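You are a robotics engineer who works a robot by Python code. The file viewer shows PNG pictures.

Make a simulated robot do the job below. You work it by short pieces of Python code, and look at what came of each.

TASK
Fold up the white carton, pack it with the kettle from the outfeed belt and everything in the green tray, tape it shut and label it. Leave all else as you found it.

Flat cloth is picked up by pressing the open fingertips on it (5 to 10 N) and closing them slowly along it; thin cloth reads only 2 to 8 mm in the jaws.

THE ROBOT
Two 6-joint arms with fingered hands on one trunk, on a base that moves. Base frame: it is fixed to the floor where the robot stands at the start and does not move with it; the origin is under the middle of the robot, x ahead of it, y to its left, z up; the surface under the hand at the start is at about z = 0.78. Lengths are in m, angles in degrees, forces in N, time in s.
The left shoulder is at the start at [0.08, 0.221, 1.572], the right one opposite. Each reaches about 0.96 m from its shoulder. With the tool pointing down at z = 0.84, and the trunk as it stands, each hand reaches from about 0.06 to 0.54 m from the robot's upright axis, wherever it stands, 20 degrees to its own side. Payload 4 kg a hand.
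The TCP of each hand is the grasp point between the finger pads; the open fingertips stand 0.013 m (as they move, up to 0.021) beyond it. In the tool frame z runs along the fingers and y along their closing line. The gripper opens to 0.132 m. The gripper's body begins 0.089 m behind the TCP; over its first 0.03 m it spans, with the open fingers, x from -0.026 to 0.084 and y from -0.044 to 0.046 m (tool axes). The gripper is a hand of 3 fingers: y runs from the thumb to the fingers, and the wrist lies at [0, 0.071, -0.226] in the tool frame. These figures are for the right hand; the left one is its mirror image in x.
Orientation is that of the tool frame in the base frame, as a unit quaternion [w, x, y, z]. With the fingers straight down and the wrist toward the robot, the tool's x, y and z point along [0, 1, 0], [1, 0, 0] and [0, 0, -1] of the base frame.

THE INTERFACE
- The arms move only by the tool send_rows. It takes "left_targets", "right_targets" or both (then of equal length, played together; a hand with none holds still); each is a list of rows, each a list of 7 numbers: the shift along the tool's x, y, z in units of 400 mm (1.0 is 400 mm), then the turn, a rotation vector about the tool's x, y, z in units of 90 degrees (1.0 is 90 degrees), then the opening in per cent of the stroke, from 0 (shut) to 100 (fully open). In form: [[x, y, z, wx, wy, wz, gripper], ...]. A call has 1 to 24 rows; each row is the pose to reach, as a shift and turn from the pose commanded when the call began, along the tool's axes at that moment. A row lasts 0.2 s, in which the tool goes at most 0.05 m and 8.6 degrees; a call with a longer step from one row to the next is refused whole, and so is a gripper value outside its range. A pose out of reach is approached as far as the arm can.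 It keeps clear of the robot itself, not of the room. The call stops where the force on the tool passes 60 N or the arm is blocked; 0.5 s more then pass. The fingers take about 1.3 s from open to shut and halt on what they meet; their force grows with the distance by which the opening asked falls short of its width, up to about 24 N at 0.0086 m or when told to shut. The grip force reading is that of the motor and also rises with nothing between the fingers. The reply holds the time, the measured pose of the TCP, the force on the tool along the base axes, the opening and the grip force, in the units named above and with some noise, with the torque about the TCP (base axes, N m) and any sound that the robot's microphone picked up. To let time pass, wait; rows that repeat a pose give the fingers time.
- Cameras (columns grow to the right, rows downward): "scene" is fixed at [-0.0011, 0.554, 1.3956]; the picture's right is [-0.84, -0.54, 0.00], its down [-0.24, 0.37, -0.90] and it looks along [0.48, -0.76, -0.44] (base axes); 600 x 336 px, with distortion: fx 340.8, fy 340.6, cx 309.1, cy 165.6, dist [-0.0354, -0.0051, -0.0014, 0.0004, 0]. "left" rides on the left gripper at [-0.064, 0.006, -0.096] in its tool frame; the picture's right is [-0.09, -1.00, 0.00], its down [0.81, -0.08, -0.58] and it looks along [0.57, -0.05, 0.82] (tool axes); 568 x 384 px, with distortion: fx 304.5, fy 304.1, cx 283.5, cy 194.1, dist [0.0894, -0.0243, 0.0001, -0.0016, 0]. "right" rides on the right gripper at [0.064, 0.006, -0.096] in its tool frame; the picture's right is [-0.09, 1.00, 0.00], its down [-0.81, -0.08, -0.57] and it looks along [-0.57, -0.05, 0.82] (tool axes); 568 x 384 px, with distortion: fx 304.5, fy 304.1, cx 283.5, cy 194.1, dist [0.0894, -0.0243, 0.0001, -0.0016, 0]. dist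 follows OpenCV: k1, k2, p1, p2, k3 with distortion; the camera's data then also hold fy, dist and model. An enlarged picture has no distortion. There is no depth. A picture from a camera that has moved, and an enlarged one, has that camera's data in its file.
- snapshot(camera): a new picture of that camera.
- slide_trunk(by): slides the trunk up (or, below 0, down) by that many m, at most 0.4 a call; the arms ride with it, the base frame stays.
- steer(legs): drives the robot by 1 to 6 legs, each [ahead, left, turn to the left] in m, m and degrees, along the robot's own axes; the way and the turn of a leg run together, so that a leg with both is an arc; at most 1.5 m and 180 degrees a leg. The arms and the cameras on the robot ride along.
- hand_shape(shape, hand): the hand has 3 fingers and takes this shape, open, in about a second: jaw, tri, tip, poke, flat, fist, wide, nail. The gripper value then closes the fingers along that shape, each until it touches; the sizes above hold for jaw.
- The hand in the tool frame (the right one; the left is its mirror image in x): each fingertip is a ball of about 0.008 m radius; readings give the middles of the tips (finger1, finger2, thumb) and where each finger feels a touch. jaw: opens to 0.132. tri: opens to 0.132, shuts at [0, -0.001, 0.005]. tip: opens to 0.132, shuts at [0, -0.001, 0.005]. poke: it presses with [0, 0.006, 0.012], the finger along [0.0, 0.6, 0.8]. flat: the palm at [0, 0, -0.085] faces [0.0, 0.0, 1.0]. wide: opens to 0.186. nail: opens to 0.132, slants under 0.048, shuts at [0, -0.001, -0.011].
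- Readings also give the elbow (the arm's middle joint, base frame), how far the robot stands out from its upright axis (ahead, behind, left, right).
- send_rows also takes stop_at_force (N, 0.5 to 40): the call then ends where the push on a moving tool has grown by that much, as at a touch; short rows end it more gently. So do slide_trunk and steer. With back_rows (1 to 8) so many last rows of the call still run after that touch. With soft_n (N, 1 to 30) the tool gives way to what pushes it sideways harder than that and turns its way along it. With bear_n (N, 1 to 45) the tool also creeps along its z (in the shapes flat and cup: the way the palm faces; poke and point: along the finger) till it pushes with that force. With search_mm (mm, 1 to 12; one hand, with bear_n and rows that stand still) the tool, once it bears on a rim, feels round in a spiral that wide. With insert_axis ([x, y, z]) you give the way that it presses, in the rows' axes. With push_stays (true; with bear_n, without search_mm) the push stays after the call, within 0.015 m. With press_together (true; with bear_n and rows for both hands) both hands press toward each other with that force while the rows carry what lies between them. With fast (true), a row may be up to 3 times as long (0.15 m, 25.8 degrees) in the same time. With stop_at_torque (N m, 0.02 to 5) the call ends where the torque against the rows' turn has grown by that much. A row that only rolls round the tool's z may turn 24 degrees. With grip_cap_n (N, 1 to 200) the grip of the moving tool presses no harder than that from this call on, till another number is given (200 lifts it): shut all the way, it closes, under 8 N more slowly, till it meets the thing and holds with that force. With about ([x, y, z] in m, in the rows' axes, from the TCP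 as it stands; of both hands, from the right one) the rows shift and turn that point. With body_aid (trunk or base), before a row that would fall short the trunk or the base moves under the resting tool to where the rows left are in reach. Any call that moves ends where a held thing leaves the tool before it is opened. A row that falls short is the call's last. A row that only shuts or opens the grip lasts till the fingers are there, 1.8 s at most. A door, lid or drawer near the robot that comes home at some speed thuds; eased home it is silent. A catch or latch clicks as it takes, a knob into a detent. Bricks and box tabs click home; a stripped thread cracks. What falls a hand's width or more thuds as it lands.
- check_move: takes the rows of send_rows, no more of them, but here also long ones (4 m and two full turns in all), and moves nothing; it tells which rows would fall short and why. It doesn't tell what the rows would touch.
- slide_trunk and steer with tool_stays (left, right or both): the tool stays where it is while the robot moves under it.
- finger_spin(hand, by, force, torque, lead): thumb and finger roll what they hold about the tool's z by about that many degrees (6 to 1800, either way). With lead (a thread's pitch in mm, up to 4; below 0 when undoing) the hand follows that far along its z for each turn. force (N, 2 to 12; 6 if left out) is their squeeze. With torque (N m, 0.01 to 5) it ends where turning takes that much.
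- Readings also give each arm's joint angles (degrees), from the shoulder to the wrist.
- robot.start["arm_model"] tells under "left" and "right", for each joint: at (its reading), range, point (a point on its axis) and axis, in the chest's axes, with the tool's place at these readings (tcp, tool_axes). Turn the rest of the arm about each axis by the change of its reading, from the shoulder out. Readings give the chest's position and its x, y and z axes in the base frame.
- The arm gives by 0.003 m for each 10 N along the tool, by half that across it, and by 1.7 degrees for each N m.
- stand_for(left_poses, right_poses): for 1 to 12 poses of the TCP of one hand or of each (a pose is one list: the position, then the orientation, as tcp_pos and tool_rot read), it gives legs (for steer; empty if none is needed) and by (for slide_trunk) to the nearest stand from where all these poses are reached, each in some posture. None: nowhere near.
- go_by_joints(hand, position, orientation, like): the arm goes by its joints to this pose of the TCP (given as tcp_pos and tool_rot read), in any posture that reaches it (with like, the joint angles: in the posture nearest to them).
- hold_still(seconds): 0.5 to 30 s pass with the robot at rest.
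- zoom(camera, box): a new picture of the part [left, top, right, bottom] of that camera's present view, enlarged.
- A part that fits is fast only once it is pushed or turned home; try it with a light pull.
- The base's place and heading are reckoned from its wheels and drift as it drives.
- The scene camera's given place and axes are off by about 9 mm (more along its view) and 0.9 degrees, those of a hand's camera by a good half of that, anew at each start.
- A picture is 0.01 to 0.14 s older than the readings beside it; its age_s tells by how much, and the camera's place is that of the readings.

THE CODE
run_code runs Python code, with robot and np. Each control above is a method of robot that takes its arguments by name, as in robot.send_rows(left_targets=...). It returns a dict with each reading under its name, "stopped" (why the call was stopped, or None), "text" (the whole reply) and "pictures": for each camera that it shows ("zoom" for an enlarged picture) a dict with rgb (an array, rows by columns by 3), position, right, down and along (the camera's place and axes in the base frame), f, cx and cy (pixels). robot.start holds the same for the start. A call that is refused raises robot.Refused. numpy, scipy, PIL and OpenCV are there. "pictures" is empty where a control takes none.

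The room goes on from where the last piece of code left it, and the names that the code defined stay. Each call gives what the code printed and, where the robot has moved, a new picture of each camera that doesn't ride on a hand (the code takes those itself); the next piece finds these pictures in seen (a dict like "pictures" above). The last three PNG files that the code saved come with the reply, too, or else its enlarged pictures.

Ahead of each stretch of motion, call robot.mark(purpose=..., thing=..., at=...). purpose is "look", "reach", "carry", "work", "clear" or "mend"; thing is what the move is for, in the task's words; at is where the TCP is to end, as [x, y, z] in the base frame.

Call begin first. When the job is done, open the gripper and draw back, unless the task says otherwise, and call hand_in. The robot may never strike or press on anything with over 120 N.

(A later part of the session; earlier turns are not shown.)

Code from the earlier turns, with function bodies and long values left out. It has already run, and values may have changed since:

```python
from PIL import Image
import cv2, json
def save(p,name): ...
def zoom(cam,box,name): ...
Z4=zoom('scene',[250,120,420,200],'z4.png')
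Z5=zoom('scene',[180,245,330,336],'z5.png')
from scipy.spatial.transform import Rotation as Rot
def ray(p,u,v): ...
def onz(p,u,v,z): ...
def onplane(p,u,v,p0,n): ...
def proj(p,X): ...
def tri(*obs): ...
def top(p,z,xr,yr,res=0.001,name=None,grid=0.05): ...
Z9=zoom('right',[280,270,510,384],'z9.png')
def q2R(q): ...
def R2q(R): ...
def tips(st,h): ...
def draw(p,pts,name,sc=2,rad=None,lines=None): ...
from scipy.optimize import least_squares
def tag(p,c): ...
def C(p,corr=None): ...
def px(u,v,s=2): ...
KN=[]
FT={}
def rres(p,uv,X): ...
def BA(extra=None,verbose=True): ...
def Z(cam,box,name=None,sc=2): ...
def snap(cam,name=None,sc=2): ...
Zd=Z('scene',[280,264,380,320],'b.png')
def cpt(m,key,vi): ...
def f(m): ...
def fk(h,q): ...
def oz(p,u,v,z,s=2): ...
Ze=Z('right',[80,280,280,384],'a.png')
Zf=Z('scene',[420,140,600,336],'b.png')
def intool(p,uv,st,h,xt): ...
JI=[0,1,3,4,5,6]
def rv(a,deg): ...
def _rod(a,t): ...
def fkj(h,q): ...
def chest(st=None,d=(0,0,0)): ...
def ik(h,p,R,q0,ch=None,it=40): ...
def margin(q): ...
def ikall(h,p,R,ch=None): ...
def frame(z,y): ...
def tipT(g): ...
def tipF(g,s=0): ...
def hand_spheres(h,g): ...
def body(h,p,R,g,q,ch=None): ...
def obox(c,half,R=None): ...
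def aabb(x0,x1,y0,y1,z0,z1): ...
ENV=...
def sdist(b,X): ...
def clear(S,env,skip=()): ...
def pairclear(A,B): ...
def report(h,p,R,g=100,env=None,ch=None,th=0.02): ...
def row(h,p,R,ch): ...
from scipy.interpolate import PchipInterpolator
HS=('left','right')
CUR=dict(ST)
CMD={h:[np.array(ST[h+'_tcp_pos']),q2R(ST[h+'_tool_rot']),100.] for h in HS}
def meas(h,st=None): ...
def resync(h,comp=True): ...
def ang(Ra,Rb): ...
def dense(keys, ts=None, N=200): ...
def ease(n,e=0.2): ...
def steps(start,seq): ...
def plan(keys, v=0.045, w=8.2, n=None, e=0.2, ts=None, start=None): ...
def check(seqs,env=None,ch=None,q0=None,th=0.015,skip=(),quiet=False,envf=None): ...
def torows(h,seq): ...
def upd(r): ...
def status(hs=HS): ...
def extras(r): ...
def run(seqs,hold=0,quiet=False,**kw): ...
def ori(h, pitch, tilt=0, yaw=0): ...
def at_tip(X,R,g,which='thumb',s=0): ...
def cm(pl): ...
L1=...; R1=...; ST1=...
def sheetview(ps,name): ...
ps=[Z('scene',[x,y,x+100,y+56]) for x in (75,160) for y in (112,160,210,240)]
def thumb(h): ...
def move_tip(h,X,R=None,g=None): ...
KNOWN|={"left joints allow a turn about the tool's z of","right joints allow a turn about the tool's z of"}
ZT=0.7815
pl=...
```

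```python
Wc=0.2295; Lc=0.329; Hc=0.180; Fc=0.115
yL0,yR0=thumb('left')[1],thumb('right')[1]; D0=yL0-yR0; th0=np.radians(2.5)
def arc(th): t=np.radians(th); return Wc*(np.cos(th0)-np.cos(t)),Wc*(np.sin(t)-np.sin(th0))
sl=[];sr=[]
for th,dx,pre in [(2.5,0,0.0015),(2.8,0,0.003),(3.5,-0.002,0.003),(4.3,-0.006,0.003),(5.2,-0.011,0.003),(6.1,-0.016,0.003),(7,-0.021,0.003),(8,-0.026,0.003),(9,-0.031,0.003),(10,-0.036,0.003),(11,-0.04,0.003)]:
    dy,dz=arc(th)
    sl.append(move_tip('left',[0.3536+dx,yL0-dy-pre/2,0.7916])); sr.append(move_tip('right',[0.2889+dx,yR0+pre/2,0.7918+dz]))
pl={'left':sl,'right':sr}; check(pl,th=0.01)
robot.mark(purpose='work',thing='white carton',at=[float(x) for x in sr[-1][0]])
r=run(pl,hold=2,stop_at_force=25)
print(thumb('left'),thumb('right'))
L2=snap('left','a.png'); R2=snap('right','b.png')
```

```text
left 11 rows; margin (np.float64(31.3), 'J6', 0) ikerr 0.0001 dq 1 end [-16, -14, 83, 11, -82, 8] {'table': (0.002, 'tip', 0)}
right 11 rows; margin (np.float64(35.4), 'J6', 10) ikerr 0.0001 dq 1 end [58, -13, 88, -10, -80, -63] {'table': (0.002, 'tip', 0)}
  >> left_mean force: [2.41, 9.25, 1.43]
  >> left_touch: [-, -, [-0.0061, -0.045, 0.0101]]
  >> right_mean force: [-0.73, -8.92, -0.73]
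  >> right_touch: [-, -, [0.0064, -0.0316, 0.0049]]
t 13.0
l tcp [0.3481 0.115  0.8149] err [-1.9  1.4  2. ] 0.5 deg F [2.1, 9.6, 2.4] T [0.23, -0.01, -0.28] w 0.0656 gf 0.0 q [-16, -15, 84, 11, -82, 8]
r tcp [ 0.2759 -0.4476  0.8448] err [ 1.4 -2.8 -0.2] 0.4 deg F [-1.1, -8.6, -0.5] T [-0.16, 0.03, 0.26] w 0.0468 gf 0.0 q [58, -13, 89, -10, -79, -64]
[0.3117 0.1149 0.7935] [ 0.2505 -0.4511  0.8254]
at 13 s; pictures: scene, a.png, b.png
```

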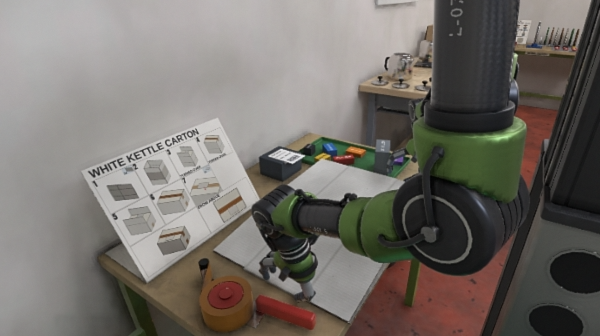

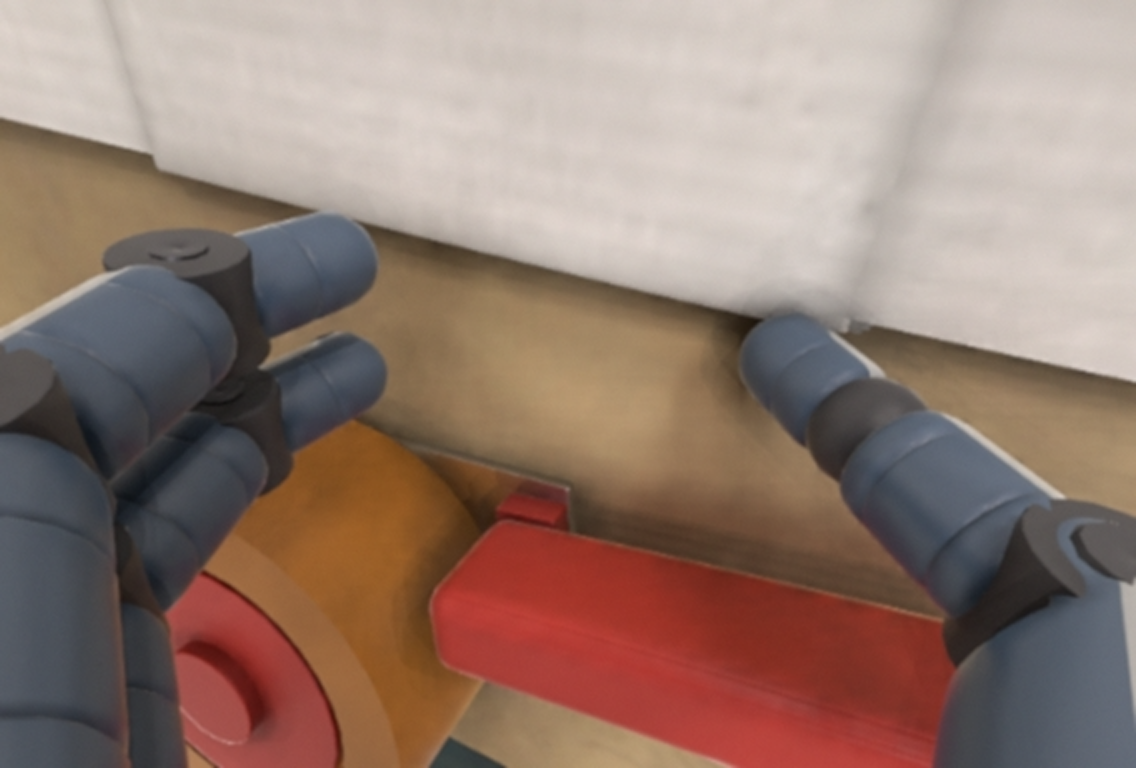

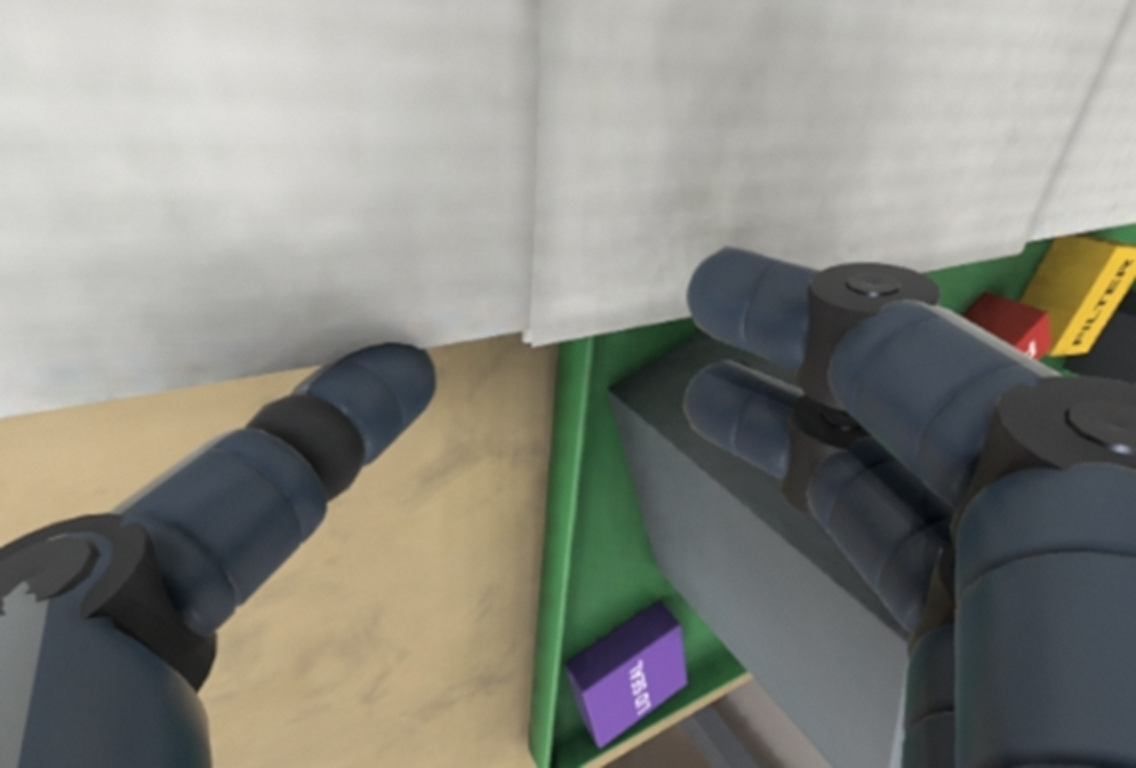

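```python
def panel(a,b,v,t=0.003):
    # slab between points a and b, extended by +-v
    a=np.array(a,float);b=np.array(b,float);v=np.array(v,float); u=b-a; e1=u/np.linalg.norm(u); e2=v/np.linalg.norm(v); e3=np.cross(e1,e2)
    return obox((a+b)/2,[np.linalg.norm(u)/2,np.linalg.norm(v),t/2],np.stack([e1,e2,e3],1))
def lying(yl,th,xc=0.382,yaw=-1.7):
    Rz=rv([0,0,1],yaw); o=np.array([xc,yl,ZT+0.0015]); u=Rz@[0,-1,0]; v=Rz@[Hc/2+Fc,0,0]; w=u*np.cos(np.radians(th))+np.array([0,0,1])*np.sin(np.radians(th))
    A,B,D=o,o+Lc*u,o+Wc*w; E=B+Wc*w
    return {'cLeft':panel(A,D,v),'cTop':panel(D,E,v),'cRight':panel(B,E,v)}
def openpose(th,yR,pre,aL,aR,pL,pR,yawL,yawR,dzR=0,dzL=0):
    dy,dz=arc(th); yL=yR+D0-dy-pre
    return at_tip([0.3136,yL,0.7903+dzL],ori('left',pL,aL,yawL),50),at_tip([0.2495,yR,0.7918+dz+dzR],ori('right',pR,aR,yawR),35)
K=np.array([[11,-0.4484,0.003,10,0,25,30,0,8],[20,-0.4484,0.002,11,8,25,30,-3,8],[32,-0.446,0.0,17,14,25,31,-7,6],[45,-0.44,-0.003,26,18,25,33,-10,4]])
fK=PchipInterpolator(K[:,0],K)
ths=11+34*ease(16); ps=[openpose(*fK(t)) for t in ths]
pl={'left':[p[0] for p in ps],'right':[p[1] for p in ps]}
check(pl,th=0.015,skip=('tip',),envf=lambda i:lying((ps[i][0][0]+ps[i][0][1]@tipT(50))[1]-0.011,ths[i]))
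if cm(pl):
    r=run(pl,hold=2)
    print(thumb('left'),thumb('right'))
    L2=snap('left','a.png'); R2=snap('right','b.png')
```

```text
left 16 rows; margin (np.float64(33.0), 'J6', 0) ikerr 0.0002 dq 2 end [-13, -14, 80, 26, -76, 0] {'table': (0.012, 'thumb', 15), 'cLeft': (0.013, 'thumb', 6)}
right 16 rows; margin (np.float64(5.1), 'J6', 15) ikerr 0.0002 dq 3 end [64, -8, 102, -3, -110, -79] {'cTop': (-0.0, 'thumb', 0), 'cRight': (0.0, 'thumb', 0)}
  >> left_mean force: [0.26, 8.07, 4.59]
  >> left_touch: [-, -, [0.0003, -0.0462, 0.0113]]
  >> right_mean force: [-0.35, -5.07, 0.83]
  >> right_touch: [-, -, [0.0034, -0.0342, 0.012]]
t 16.8
l tcp [0.3481 0.0747 0.813 ] err [-1.2  2.1  1.7] 0.3 deg F [0.4, 8.0, 4.6] T [0.19, 0.13, -0.34] w 0.0657 gf 0.1 q [-13, -15, 81, 26, -76, 0]
r tcp [ 0.2741 -0.4407  0.9654] err [-0.3 -1.2  0.7] 0.7 deg F [-0.3, -5.5, 0.1] T [-0.18, 0.05, 0.15] w 0.0468 gf 0.1 q [64, -9, 103, -3, -110, -80]
[0.3123 0.0668 0.7921] [ 0.2494 -0.4413  0.9449]
at 17 s; pictures: scene, a.png, b.png
```

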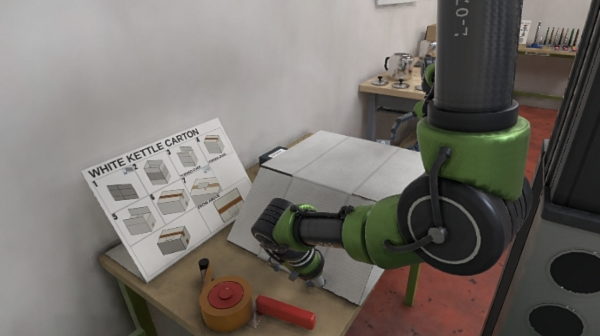

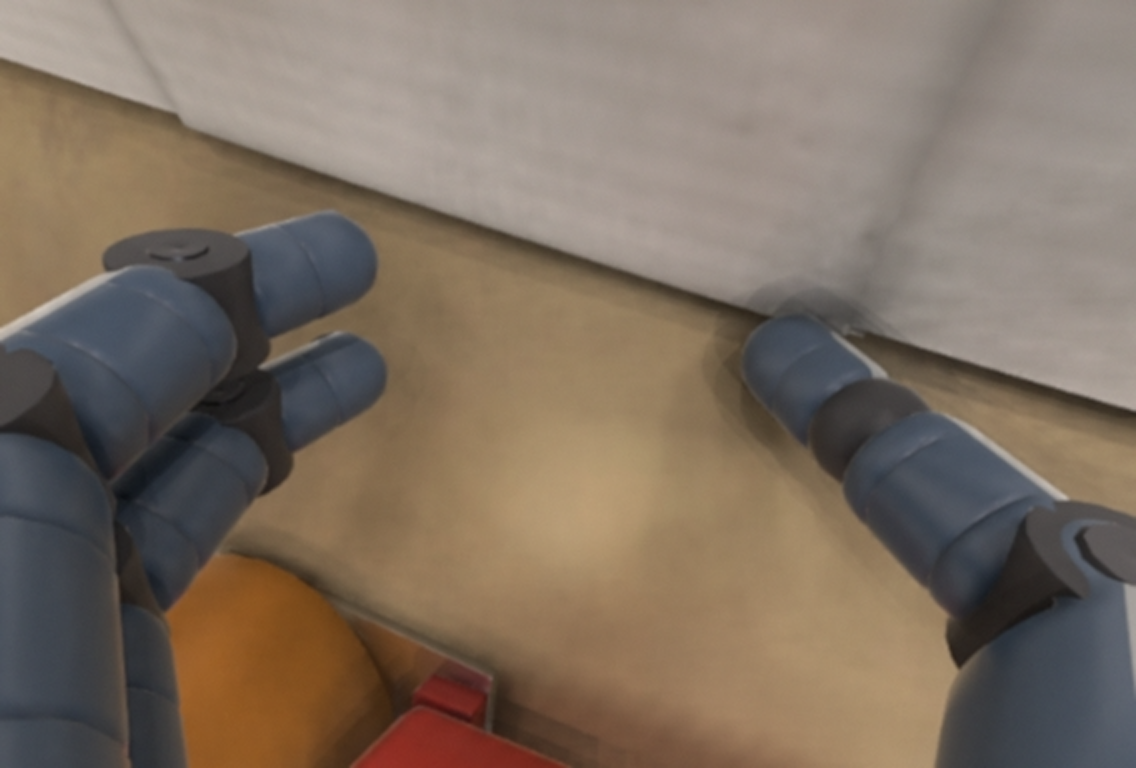

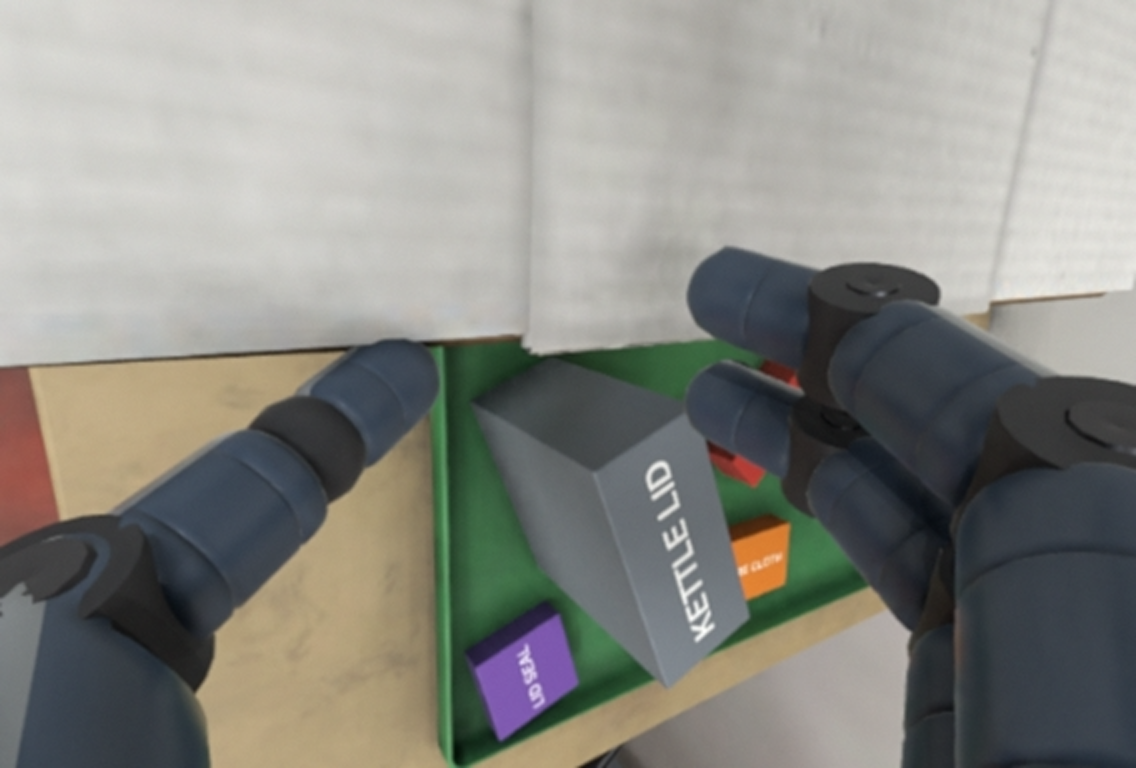

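```python
Za2=Z('scene',[300,120,430,193],'a.png')
Zb2=Z('right',[120,130,320,265],'b.png')
Zc2=Z('scene',[215,150,415,320],'c.png')
R=meas('right')[1]; print(R@(np.array([0.0034,-0.0342,0.012])-np.array(CUR['right_fingertips'][2])), meas('left')[1]@(np.array([0.0003,-0.0462,0.0113])-np.array(CUR['left_fingertips'][2])))
```

```text
[ 0.0014  0.0055 -0.007 ] [-0.0005 -0.003  -0.0078]
at 17 s; pictures: a.png, b.png, c.png
```

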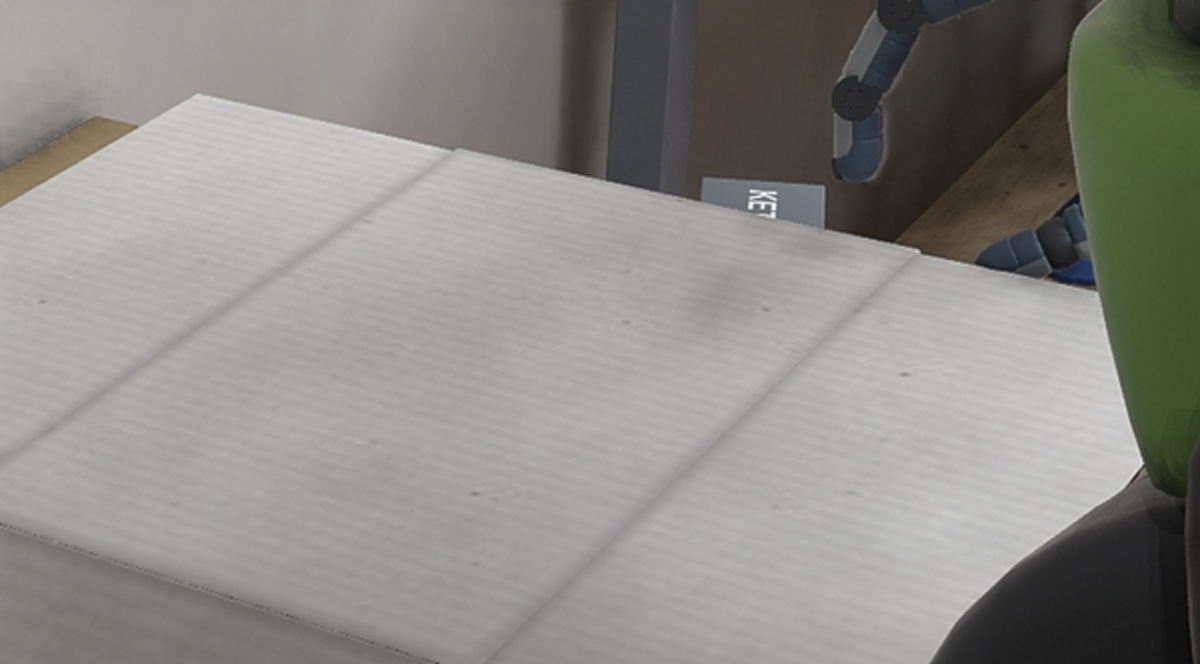

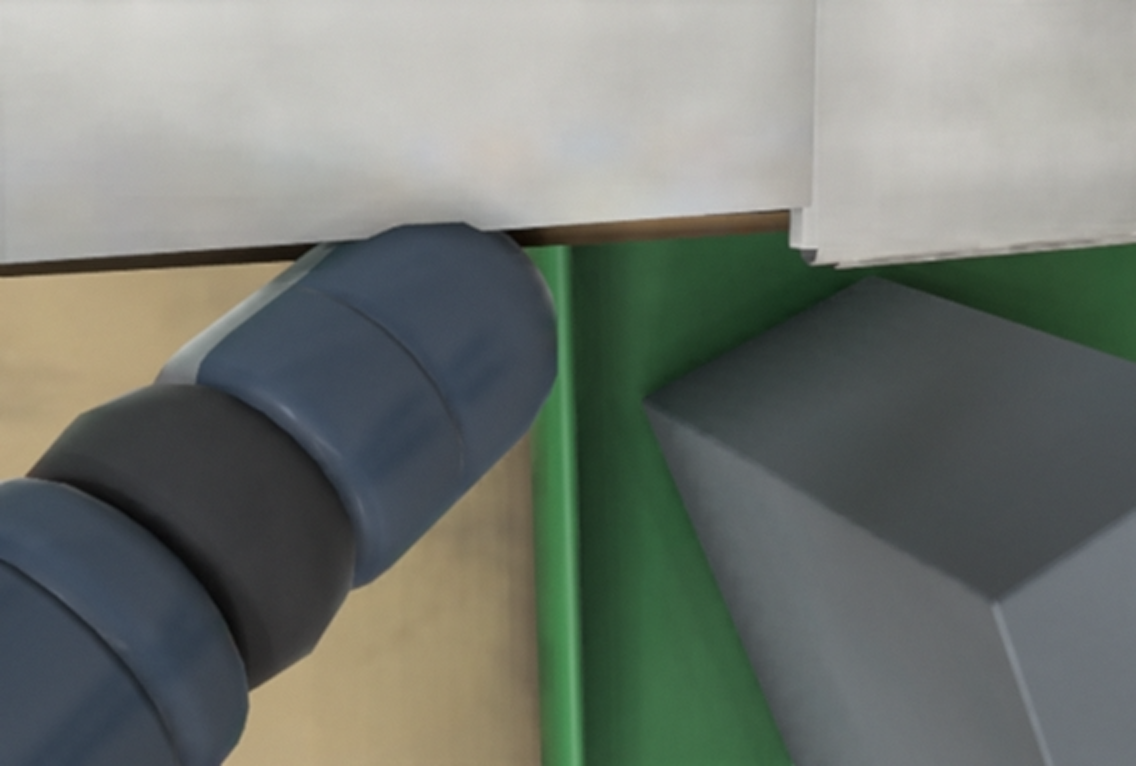

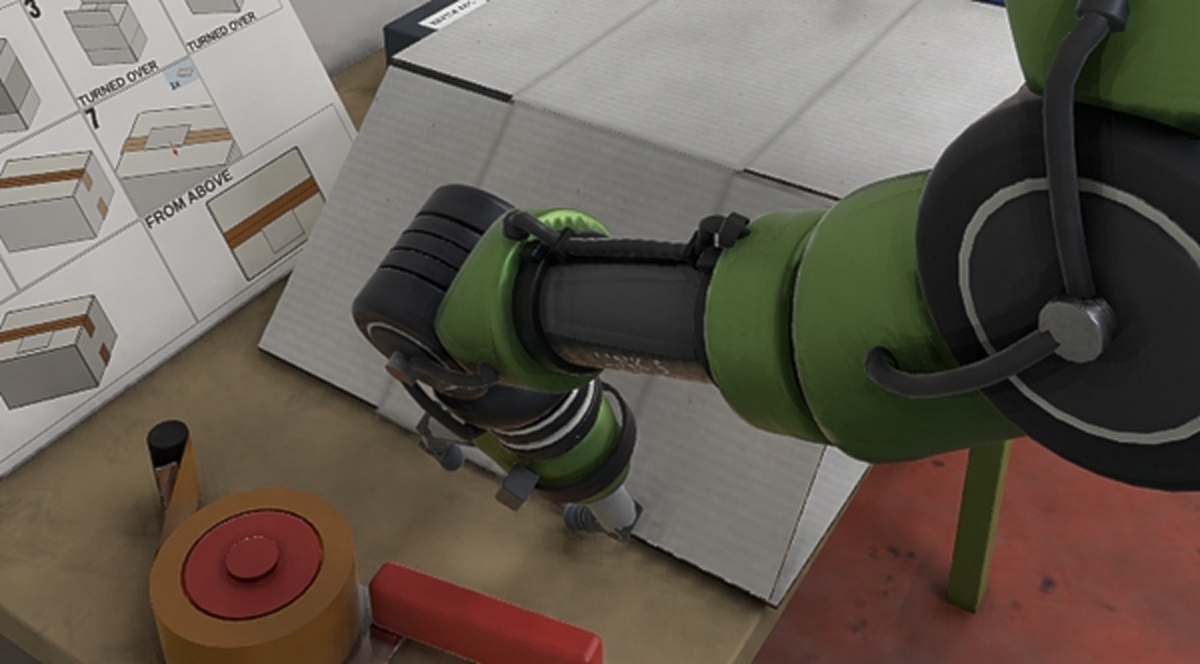

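```python
print(tri((C(Za2),*px(920,251)),(C(Zb2),*px(815,249))), tri((C(Za2),*px(457,149)),(C(R2),*px(990,312))),tri((C(Za2),*px(198,94)),(C(R2),*px(1134,289))))
print(thumb('right'))
print([oz(Zc2,*uv,0.787) for uv in [(259,347),(377,407),(771,600)]])
for z in (0.94,0.945,0.95): print([oz(Zc2,*uv,z) for uv in [(391,62),(512,98),(743,171)]])
```

```text
(array([ 0.2766, -0.4396,  0.9501]), [0.0006, 0.0006]) (array([ 0.4609, -0.4494,  0.9473]), [0.0006, 0.0006]) (array([ 0.5755, -0.4501,  0.9471]), [0.0008, 0.0008])
[ 0.2494 -0.4413  0.9449]
[array([0.594, 0.042, 0.787]), array([0.481 , 0.0472, 0.787 ]), array([0.188 , 0.0563, 0.787 ])]
[array([ 0.5963, -0.1304,  0.94  ]), array([ 0.4841, -0.1298,  0.94  ]), array([ 0.2976, -0.124 ,  0.94  ])]
[array([ 0.5898, -0.1229,  0.945 ]), array([ 0.4789, -0.1224,  0.945 ]), array([ 0.2944, -0.1167,  0.945 ])]
[array([ 0.5834, -0.1155,  0.95  ]), array([ 0.4736, -0.1149,  0.95  ]), array([ 0.2912, -0.1093,  0.95  ])]
at 17 s; pictures: none, as the robot has not moved
```

```python
def openpose2(ph,yL,rho,zL,aL,aR,pL,pR,yawL,yawR):
    yB=yL-0.3408; t=np.radians(ph)
    return at_tip([0.3136,yL-0.0015,zL],ori('left',pL,aL,yawL),50),at_tip([0.2495,yB-rho*np.cos(t)+0.001,0.7845+rho*np.sin(t)],ori('right',pR,aR,yawR),35)
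K=np.array([[43.8,0.0662,0.2312,0.7908,26,18,25,33,-10,4],[55,0.045,0.229,0.7925,33,20,25,39,-11,4],[70,0.028,0.227,0.7935,42,22,25,45,-11,4],[90,0.022,0.225,0.7945,52,24,25,49,-10,4],[105,0.02,0.223,0.797,60,24,25,49,-9,4],[118,0.018,0.222,0.80,66,24,25,48,-8,4]])
fK=PchipInterpolator(K[:,0],K)
def seg(a,b,n):
    ths=a+(b-a)*ease(n); ps=[openpose2(*fK(t)) for t in ths]
    return {'left':[p[0] for p in ps],'right':[p[1] for p in ps]},(lambda i:lying(fK(ths[i])[1]-0.013,ths[i]+2))
pl,ef=seg(43.8,88,16)
qq=check(pl,th=0.02,skip=('tip',),envf=ef)
pl2,ef2=seg(88,118,10); check(pl2,th=0.02,skip=('tip',),envf=ef2,q0=qq)
print(cm(pl))
```

```text
left 16 rows; margin (np.float64(37.5), 'J6', 15) ikerr 0.0001 dq 3 end [-4, -8, 64, 43, -77, -33] {'table': (0.012, 'thumb', 15), 'cLeft': (0.01, 'thumb', 15)}
right 16 rows; margin (np.float64(0.5), 'J6', 9) ikerr 0.0002 dq 2 end [67, -25, 122, 13, -112, -84] {'cTop': (0.006, 'thumb', 6), 'cRight': (0.005, 'thumb', 3), 'column': (-0.039, 'elbow', 15)}
left 10 rows; margin (np.float64(32.0), 'J6', 9) ikerr 0.0001 dq 3 end [2, 3, 42, 48, -83, -57] {'table': (0.012, 'thumb', 2), 'cLeft': (-0.02, 'cam', 9), 'handle': (0.0, 'palm', 9)}
right 10 rows; margin (np.float64(2.9), 'J6', 0) ikerr 0.0001 dq 3 end [46, -39, 125, 16, -97, -67] {'column': (-0.096, 'elbow', 6), 'cTop': (0.008, 'thumb', 0), 'cRight': (0.007, 'thumb', 0)}
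True
at 17 s; pictures: scene
```

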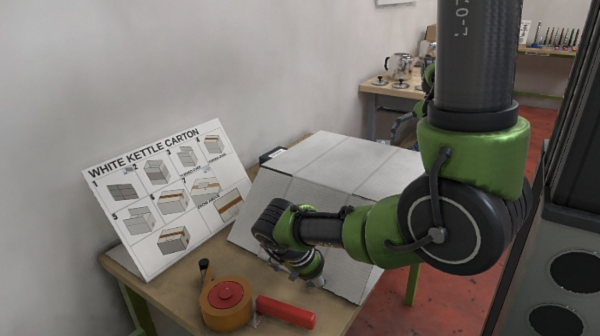

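```python
print(cm({h:pl[h][::2]+pl2[h] for h in HS}))
def colenv(ch): c=ch[0]; return {'column':aabb(c[0]-0.25,c[0]-0.025,c[1]-0.1,c[1]+0.1,0,1.7)}
for dx,dy in ((0,0),(-0.08,0),(-0.08,-0.08),(-0.14,-0.08),(-0.14,0)):
    ch=chest(CUR,(dx,dy,0)); print('== base',dx,dy)
    for t in (43.8,70,90,118):
        a,b=openpose2(*fK(t)); out=[]
        for h,(p,R,g) in zip(HS,(a,b)):
            q,e=ik(h,p,R,CUR[h+'_joint angles'],ch); out.append((q[JI].round().astype(int).tolist(),round(e,3),round(float(clear(body(h,p,R,g,q,ch),colenv(ch))['column'][0]),3)))
        print(t,out)
print([oz(Zf,*uv,z) for uv,z in [((893,255),0.9),((893,255),0.8),((893,255),1.0)]])
```

```text
right hand would fall short: row 13, 14, 15, 16, 17, 18 (row 13: the arm would meet the robot's body; short by 0.009 m and 0.0 degrees; no clear posture reaches the last pose from here; it does with the base 0.1 m ahead and 0.0 to the left; it does with the tool turned by [6.0, -13.0, -4.0] degrees about the base axes; with body_aid the robot looks for a place from which the rows are in reach)
False
== base 0 0
43.8 [([-13, -14, 80, 26, -76, 0], np.float64(0.0), 0.052), ([64, -8, 102, -3, -110, -79], np.float64(0.0), 0.076)]
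70 [([-9, -12, 72, 38, -75, -19], np.float64(0.0), 0.054), ([69, -16, 115, 8, -114, -85], np.float64(0.0), 0.027)]
90 [([-4, -7, 62, 44, -78, -35], np.float64(0.0), 0.067), ([66, -26, 123, 13, -112, -84], np.float64(0.0), -0.034)]
118 [([2, 3, 42, 48, -83, -57], np.float64(0.0), 0.105), ([46, -39, 125, 16, -97, -67], np.float64(0.0), -0.079)]
== base -0.08 0
43.8 [([-10, -3, 69, 25, -78, -2], np.float64(0.0), 0.086), ([53, -2, 96, 1, -110, -67], np.float64(0.0), 0.102)]
70 [([-7, 1, 59, 38, -76, -20], np.float64(0.0), 0.102), ([55, -10, 110, 12, -113, -71], np.float64(0.0), 0.071)]
90 [([-3, 6, 47, 44, -77, -36], np.float64(0.0), 0.107), ([49, -19, 118, 17, -110, -66], np.float64(0.0), 0.018)]
118 [([2, 19, 20, 49, -79, -61], np.float64(0.014), 0.12), ([29, -28, 120, 18, -97, -49], np.float64(0.0), -0.037)]
== base -0.08 -0.08
43.8 [([5, -3, 69, 21, -83, -15], np.float64(0.0), 0.092), ([43, -11, 105, 3, -110, -58], np.float64(0.0), 0.063)]
70 [([8, 1, 59, 32, -83, -31], np.float64(0.0), 0.103), ([45, -19, 118, 14, -109, -61], np.float64(0.0), 0.01)]
90 [([11, 7, 46, 37, -84, -45], np.float64(0.0), 0.11), ([35, -27, 124, 18, -103, -53], np.float64(0.0), -0.043)]
118 [([15, 18, 25, 39, -87, -64], np.float64(0.017), 0.122), ([5, -32, 122, 19, -88, -27], np.float64(0.0), 0.014)]
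== base -0.14 -0.08
43.8 [([4, 7, 58, 22, -81, -15], np.float64(0.0), 0.109), ([37, -4, 98, 5, -109, -51], np.float64(0.0), 0.099)]
70 [([6, 12, 45, 33, -80, -32], np.float64(0.0), 0.114), ([37, -12, 112, 15, -108, -52], np.float64(0.0), 0.051)]
90 [([9, 25, 17, 39, -74, -51], np.float64(0.0), 0.128), ([27, -19, 118, 19, -103, -44], np.float64(0.0), 0.006)]
118 [([13, 24, 20, 39, -87, -62], np.float64(0.05), 0.128), ([4, -23, 116, 19, -91, -24], np.float64(0.0), 0.023)]
== base -0.14 0
43.8 [([-8, 7, 57, 25, -77, -4], np.float64(0.0), 0.107), ([46, 4, 89, 3, -109, -60], np.float64(0.0), 0.11)]
70 [([-6, 12, 45, 38, -74, -23], np.float64(0.0), 0.111), ([47, -4, 104, 13, -111, -63], np.float64(0.0), 0.099)]
90 [([-2, 22, 23, 45, -71, -43], np.float64(0.0), 0.12), ([41, -12, 113, 18, -108, -57], np.float64(0.0), 0.054)]
118 [([2, 23, 20, 47, -81, -57], np.float64(0.043), 0.123), ([23, -20, 114, 19, -98, -41], np.float64(0.0), 0.003)]
[array([-0.1212, -0.3166,  0.9   ]), array([-0.1459, -0.4905,  0.8   ]), array([-0.0966, -0.1427,  1.    ])]
at 17 s; pictures: scene
```

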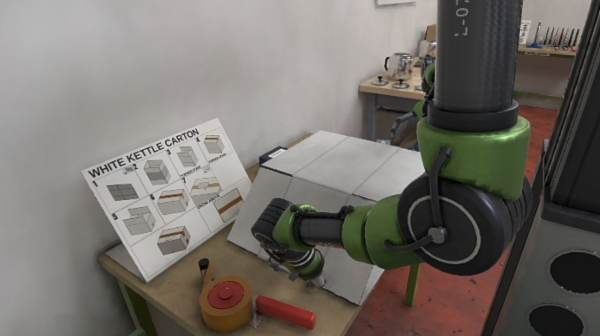

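```python
ENV['column']=aabb(-0.3,-0.075,-0.095,0.095,0,1.7)
K=np.array([[43.8,0.0662,0.2312,0.7908,26,18,25,33,-10,4],[55,0.04,0.229,0.7925,33,19,25,40,-11,4],[70,0.012,0.227,0.7935,42,20,25,47,-11,3],[90,-0.005,0.225,0.7945,54,22,25,51,-10,2],[105,-0.018,0.223,0.799,65,24,25,49,-9,0],[118,-0.035,0.222,0.806,73,24,25,45,-8,0]])
fK=PchipInterpolator(K[:,0],K)
pl,ef=seg(43.8,88,16)
qq=check(pl,th=0.02,skip=('tip',),envf=ef)
pl2,ef2=seg(88,118,10); check(pl2,th=0.02,skip=('tip',),envf=ef2,q0=qq)
if cm(pl):
    robot.mark(purpose='work',thing='white carton',at=[float(x) for x in pl['right'][-1][0]])
    r=run(pl,hold=2)
    print(thumb('left'),thumb('right'))
    L2=snap('left','a.png'); R2=snap('right','b.png')
```

```text
left 16 rows; margin (np.float64(39.4), 'J6', 0) ikerr 0.0002 dq 3 end [-9, -7, 61, 47, -75, -32] {'table': (0.011, 'thumb', 14), 'cLeft': (0.01, 'thumb', 15)}
right 16 rows; margin (np.float64(2.4), 'J6', 9) ikerr 0.0002 dq 2 end [71, -23, 121, 14, -111, -85] {'cTop': (0.005, 'thumb', 3), 'cRight': (0.005, 'thumb', 11)}
left 10 rows; margin (np.float64(22.1), 'J4', 9) ikerr 0.0001 dq 6 end [-6, 11, 24, 58, -78, -66] {'table': (0.011, 'thumb', 0), 'cLeft': (-0.01, 'fing', 7)}
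right 10 rows; margin (np.float64(4.1), 'J6', 0) ikerr 0.0002 dq 2 end [56, -32, 123, 12, -104, -71] {'cTop': (0.007, 'thumb', 0), 'cRight': (0.006, 'thumb', 0), 'column': (-0.027, 'elbow', 9)}
  >> left_mean force: [-0.12, 2.11, -2.62]
  >> left_touch: [-, -, [-0.0056, -0.046, 0.0103]]
  >> right_mean force: [-0.38, -1.79, 0.68]
  >> right_touch: [-, -, [0.005, -0.0353, 0.0138]]
t 20.9
l tcp [0.3487 0.0032 0.8128] err [-0.8 -1.6 -1.5] 0.3 deg F [1.9, 1.7, -2.8] T [0.05, -0.13, -0.03] w 0.0653 gf 0.1 q [-9, -8, 62, 47, -74, -32]
r tcp [ 0.2657 -0.353   1.0365] err [-1.2 -1.2 -0.4] 0.1 deg F [0.3, -2.1, 1.4] T [-0.06, 0.02, 0.02] w 0.0468 gf 0.0 q [72, -23, 121, 14, -111, -87]
[ 0.3129 -0.0065  0.7927] [ 0.2483 -0.3519  1.0095]
at 21 s; pictures: scene, a.png, b.png
```

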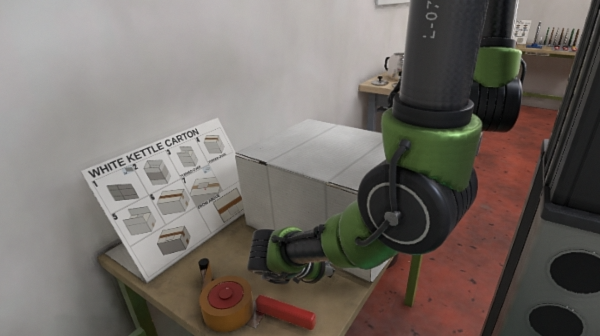

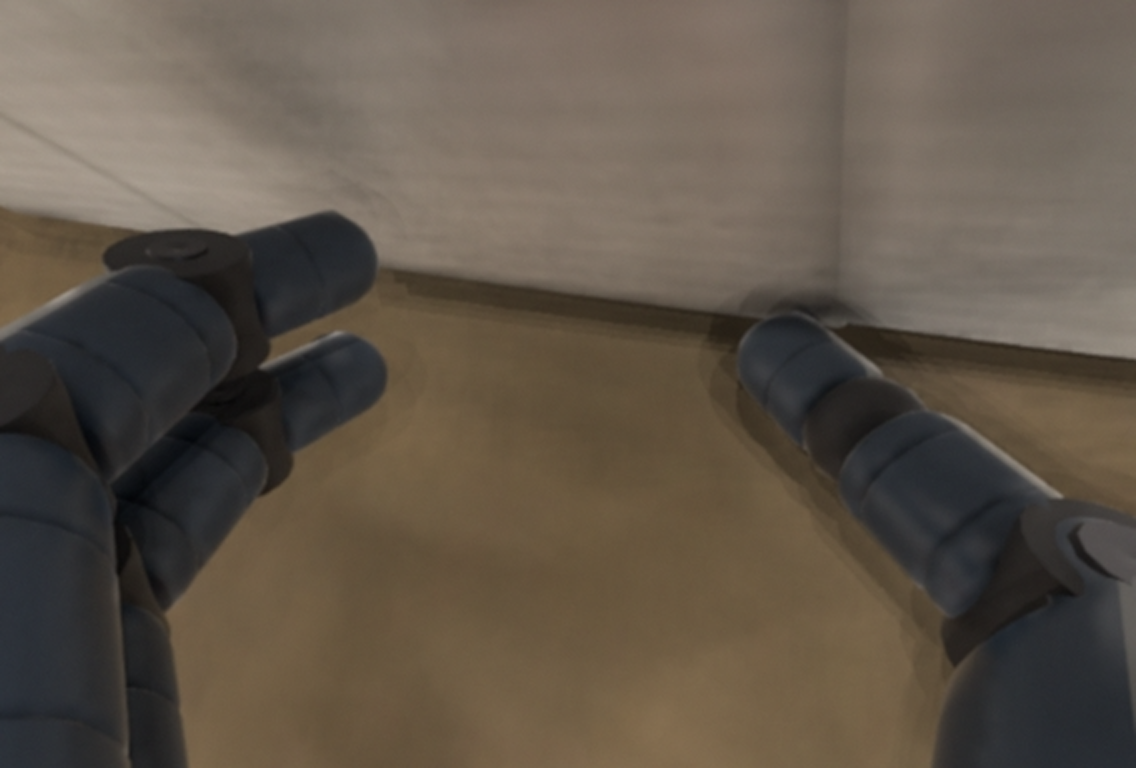

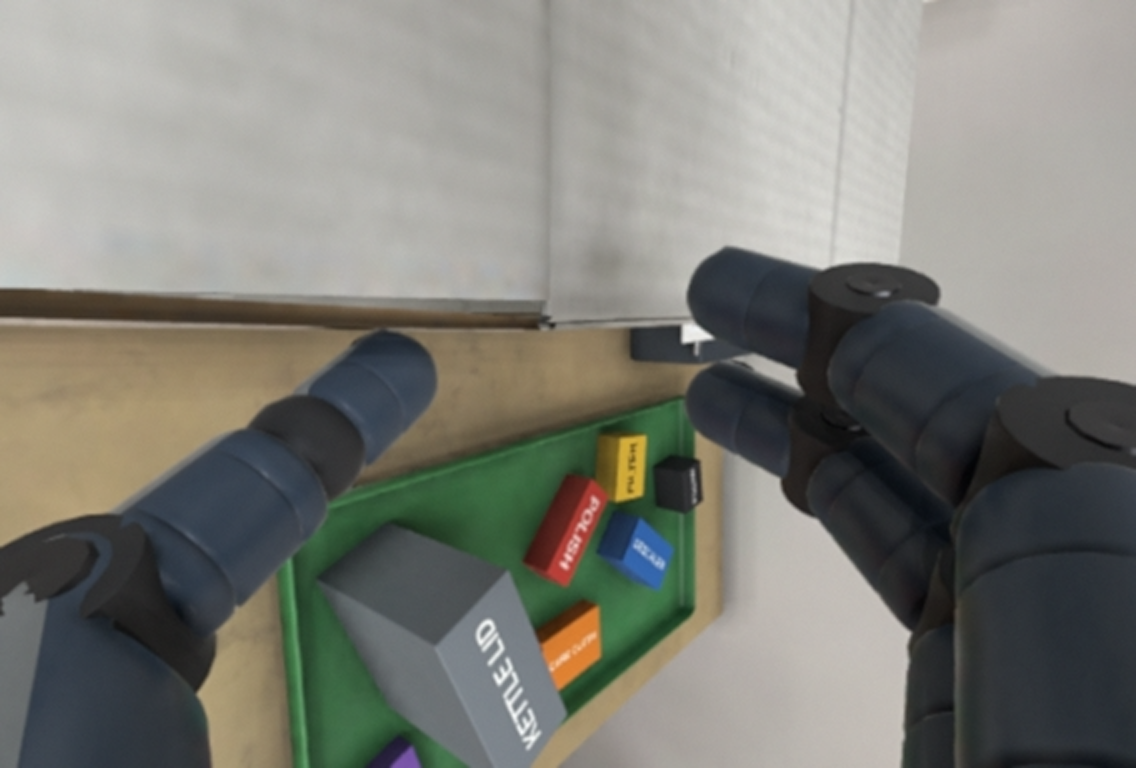

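```python
Za3=Z('scene',[225,110,405,211],'a.png')
Zb3=Z('scene',[225,180,405,290],'b.png')
R3=R2
```

```text
at 21 s; pictures: a.png, b.png
```

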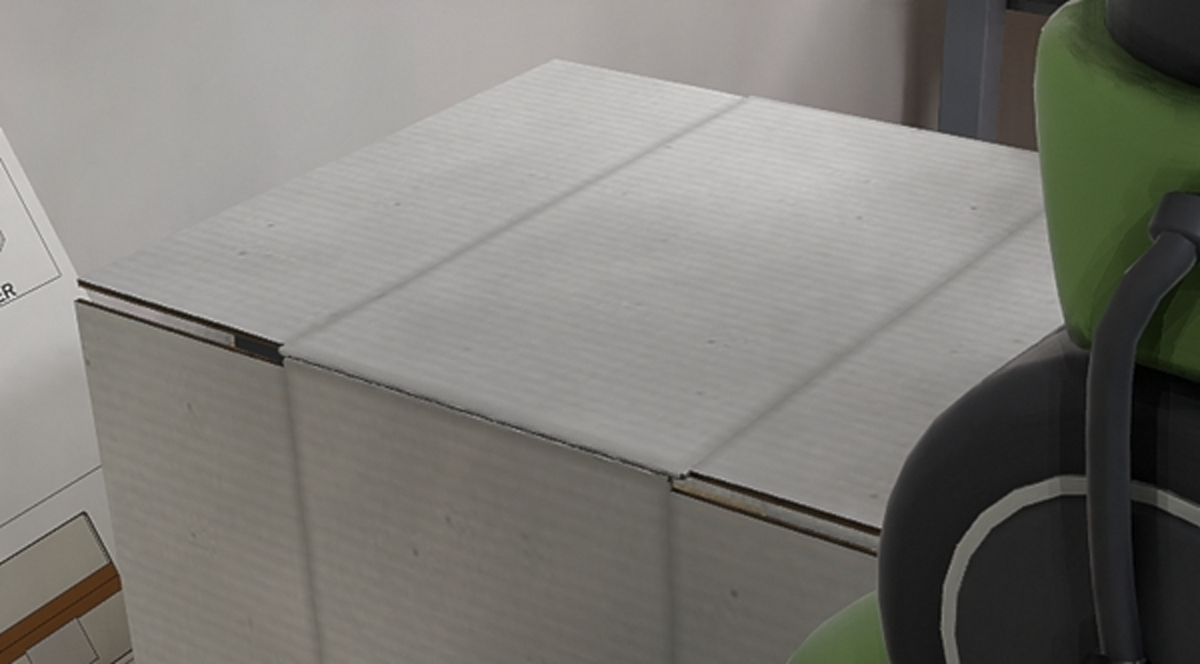

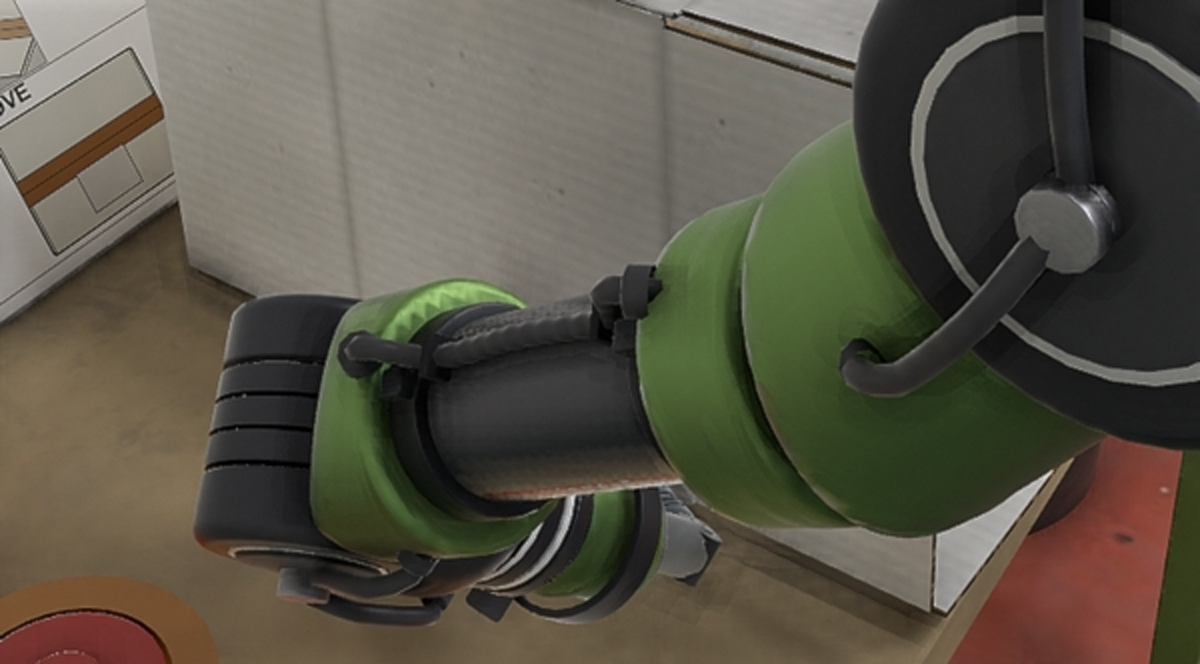

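```python
def cpoint(m,a,b,vi,face=None):
    # m: centre(3), rotvec(3), theta, L,W,H,F ; local x = tube axis, local -y = along L, local z = along W
    c=m[:3]; R=Rot.from_rotvec(m[3:6]).as_matrix(); th,L,W,H,F=m[6:11]
    u=np.array([0,-1.,0]); w=np.array([0,-np.cos(th),np.sin(th)]); g=0.003; t=0.0015
    la=(a-.5)*L; lb=(b-.5)*W
    if face=='long': la-=np.sign(la)*g; lb+=np.sign(lb)*t
    elif face=='short': lb-=np.sign(lb)*g; la+=np.sign(la)*t
    else: la+=np.sign(la)*t*.5; lb+=np.sign(lb)*t*.5
    v=np.sign(vi)*(H/2+(F if abs(vi)==2 else 0))
    return c+R@(u*la+w*lb+np.array([v,0,0]))
DIM=np.array([0.329,0.2295,0.180,0.115])
def cfit(obs,m0,free=0.002,extra=None):
    def f(m): return np.concatenate([rres(C(p),uv,cpoint(m,*k))[0]/0.001 for p,uv,k in obs]+[(m[7:11]-DIM)/free]+([extra(m)] if extra else []))
    s=least_squares(f,m0,x_scale=0.01); m=s.x
    print('centre',m[:3],'rot',np.degrees(m[3:6]).round(1),'theta %.1f'%np.degrees(m[6]),'dims',m[7:],'res',np.linalg.norm(s.fun[:2*len(obs)].reshape(-1,2),axis=1).round(1)); return m
obs=[(Za3,px(79,281),(0,1,2,'long')),(Za3,px(76,298),(0,1,2,'short')),(Za3,px(280,349),(0,1,1)),(Za3,px(672,477),(0,1,-1)),(Za3,px(750,96),(1,1,1)),(Za3,px(555,59),(1,1,2,'long')),(Zb3,px(189,263),(0,0,2,'short')),(Zb3,px(930,610),(0,0,-2,'short')),(R3,px(548,324),(1,1,-1)),(R3,px(833,262),(1,1,1))][:9]
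m=cfit(obs,np.r_[0.38,-0.18,0.9,0,0,0,1.55,DIM])
for k in [(0,0,-1),(0,0,1),(1,0,-1),(1,0,1),(0,1,-1),(1,1,-1),(1,1,2)]: print(k,cpoint(m,*k))
```

```text
centre [ 0.383  -0.1899  0.9044] rot [-0.   2.  -5.3] theta 90.9 dims [0.3295 0.2319 0.1821 0.1148] res [0.7 1.3 1.1 1.3 1.1 1.4 1.3 0.6 2.8]
(0, 0, -1) [ 0.3036 -0.0182  0.7906]
(0, 0, 1) [ 0.4848 -0.0352  0.7844]
(1, 0, -1) [ 0.2729 -0.3478  0.7912]
(1, 0, 1) [ 0.4541 -0.3648  0.785 ]
(0, 1, -1) [ 0.3119 -0.015   1.0238]
(1, 1, -1) [ 0.2812 -0.3446  1.0244]
(1, 1, 2) [ 0.5766 -0.3722  1.0143]
at 21 s; pictures: none, as the robot has not moved
```

```python
def gunframe(beta,az=0):
    b=np.radians(beta); Rz=rv([0,0,1],az); return Rz@np.array([np.cos(b),0,np.sin(b)]),Rz@np.array([-np.sin(b),0,np.cos(b)])
def gunpose(roller,beta,gam,gp=(0.1065,0.063),az=0):
    h_,n_=gunframe(beta,az); R=frame(np.cross(h_,n_),np.cos(np.radians(gam))*h_+np.sin(np.radians(gam))*n_)
    return np.array(roller)+gp[0]*h_+gp[1]*n_,R
ch=chest(CUR)
for top_ in (1.08,0.966):
  for gam,gp in ((40,(0.1065,0.063)),(135,(0.1065,0.063)),(90,(0.19,0.037))):
    print('top',top_,'gamma',gam)
    for (x,z,b) in ((0.20,-0.06,85),(0.22,0.013,80),(0.5,0.013,55),(0.558,-0.06,35),(0.558,-0.06,70)):
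        p,R=gunpose([x,-0.08,top_+z],b,gam,gp); print('   ',x,z,b,row('left',p,R,ch))
print('pickup')
for gam,pp in ((40,[0.421,0.217,0.812]),(135,[0.421,0.217,0.812]),(90,[0.345,0.179,0.812])):
    a=np.radians(188.9-gam); print(gam,row('left',pp,frame([0,0,-1],[np.cos(a),np.sin(a),0]),ch))
```

```text
top 1.08 gamma 40
    0.2 -0.06 85 [-69, -47, 126, -11, -22, -29] m19 | [-69, -47, 126, 169, 22, 151] m-4
    0.22 0.013 80 [-50, -46, 140, 22, -41, -64] m7 | [-50, -46, 140, -158, 41, 116] m6
    0.5 0.013 55 [-10, 9, 100, 48, -92, -73] m23 | [-10, 9, 100, -132, 92, 107] m23
    0.558 -0.06 35 [-8, 30, 56, 51, -91, -77] m24 | [-8, 30, 56, -129, 91, 103] m24
    0.558 -0.06 70 [-10, 9, 87, 48, -74, -94] m41 | [-10, 9, 87, -132, 74, 86] m32
top 1.08 gamma 135
    0.2 -0.06 85 [-79, -41, 106, -155, -54, 33] m8 | [-79, -41, 106, 25, 54, -147] m24
    0.22 0.013 80 [-61, -45, 122, -170, -35, 52] m-6 | [-61, -45, 122, 10, 35, -128] m20
    0.5 0.013 55 [-12, -2, 99, 91, -38, 176] m-4 | [-12, -2, 99, -89, 38, -4] m48
    0.558 -0.06 35 [-9, 15, 68, 88, -41, -175] m-2 | [-9, 15, 68, -92, 41, 5] m66
    0.558 -0.06 70 [-11, 5, 76, 121, -48, 132] m39 | [-11, 5, 76, -59, 48, -48] m66
top 1.08 gamma 90
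    0.2 -0.06 85 [-67, -48, 132, -100, -17, 15] m15 | [-67, -48, 132, 80, 17, -165] m6
    0.22 0.013 80 [-47, -45, 144, 11, -16, -94] m2 | [-47, -45, 144, -169, 16, 86] m-4
    0.5 0.013 55 [-10, 13, 99, 49, -63, -110] m47 | [-10, 13, 99, -131, 63, 70] m32
    0.558 -0.06 35 [-8, 34, 50, 56, -59, -118] m48 | [-8, 34, 50, -124, 59, 62] m39
    0.558 -0.06 70 [-10, 11, 89, 62, -48, -138] m34 | [-10, 11, 89, -118, 48, 42] m46
top 0.966 gamma 40
    0.2 -0.06 85 [-69, -39, 103, -37, -7, -3] m26 | [-69, -39, 103, 143, 7, 177] m-4
    0.22 0.013 80 [-50, -42, 119, 34, -26, -78] m23 | [-50, -42, 119, -146, 26, 102] m18
    0.5 0.013 55 [-10, 8, 82, 49, -79, -87] m35 | [-10, 8, 82, -131, 79, 93] m33
    0.558 -0.06 35 
    0.558 -0.06 70 [-10, 13, 63, 55, -61, -112] m54 | [-10, 13, 63, -125, 61, 68] m39
top 0.966 gamma 135
    0.2 -0.06 85 [-79, -30, 78, -159, -69, 40] m5 | [-79, -30, 78, 21, 69, -140] m27
    0.22 0.013 80 [-62, -37, 98, -173, -51, 55] m-8 | [-62, -37, 98, 7, 51, -125] m28
    0.5 0.013 55 [-12, 1, 77, 114, -43, 146] m25 | [-12, 1, 77, -66, 43, -34] m66
    0.558 -0.06 35 [-9, 30, 23, 119, -48, 143] m21 | [-9, 30, 23, -61, 48, -37] m21
    0.558 -0.06 70 [-11, 17, 38, 135, -65, 108] m29 | [-11, 17, 38, -45, 65, -72] m36
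top 0.966 gamma 90
    0.2 -0.06 85 [-67, -42, 110, -136, -25, 54] m24 | [-67, -42, 110, 44, 25, -126] m24
    0.22 0.013 80 [-47, -43, 124, 128, -4, 150] m22 | [-47, -43, 124, -52, 4, -30] m22
    0.5 0.013 55 [-10, 11, 83, 58, -51, -128] m44 | [-10, 11, 83, -122, 51, 52] m42
    0.558 -0.06 35 
    0.558 -0.06 70 [-10, 13, 67, 82, -41, -165] m7 | [-10, 13, 67, -98, 41, 15] m65
pickup
40 [6, -9, 77, 37, -41, 120] m51 | [6, -9, 77, -143, 41, -60] m20
135 [8, 8, 58, 28, -96, 42] m18 | [8, 8, 58, -152, 96, -138] m11
90 [6, -13, 81, 43, -72, 78] m43 | [6, -13, 81, -137, 72, -102] m26
at 21 s; pictures: none, as the robot has not moved
```

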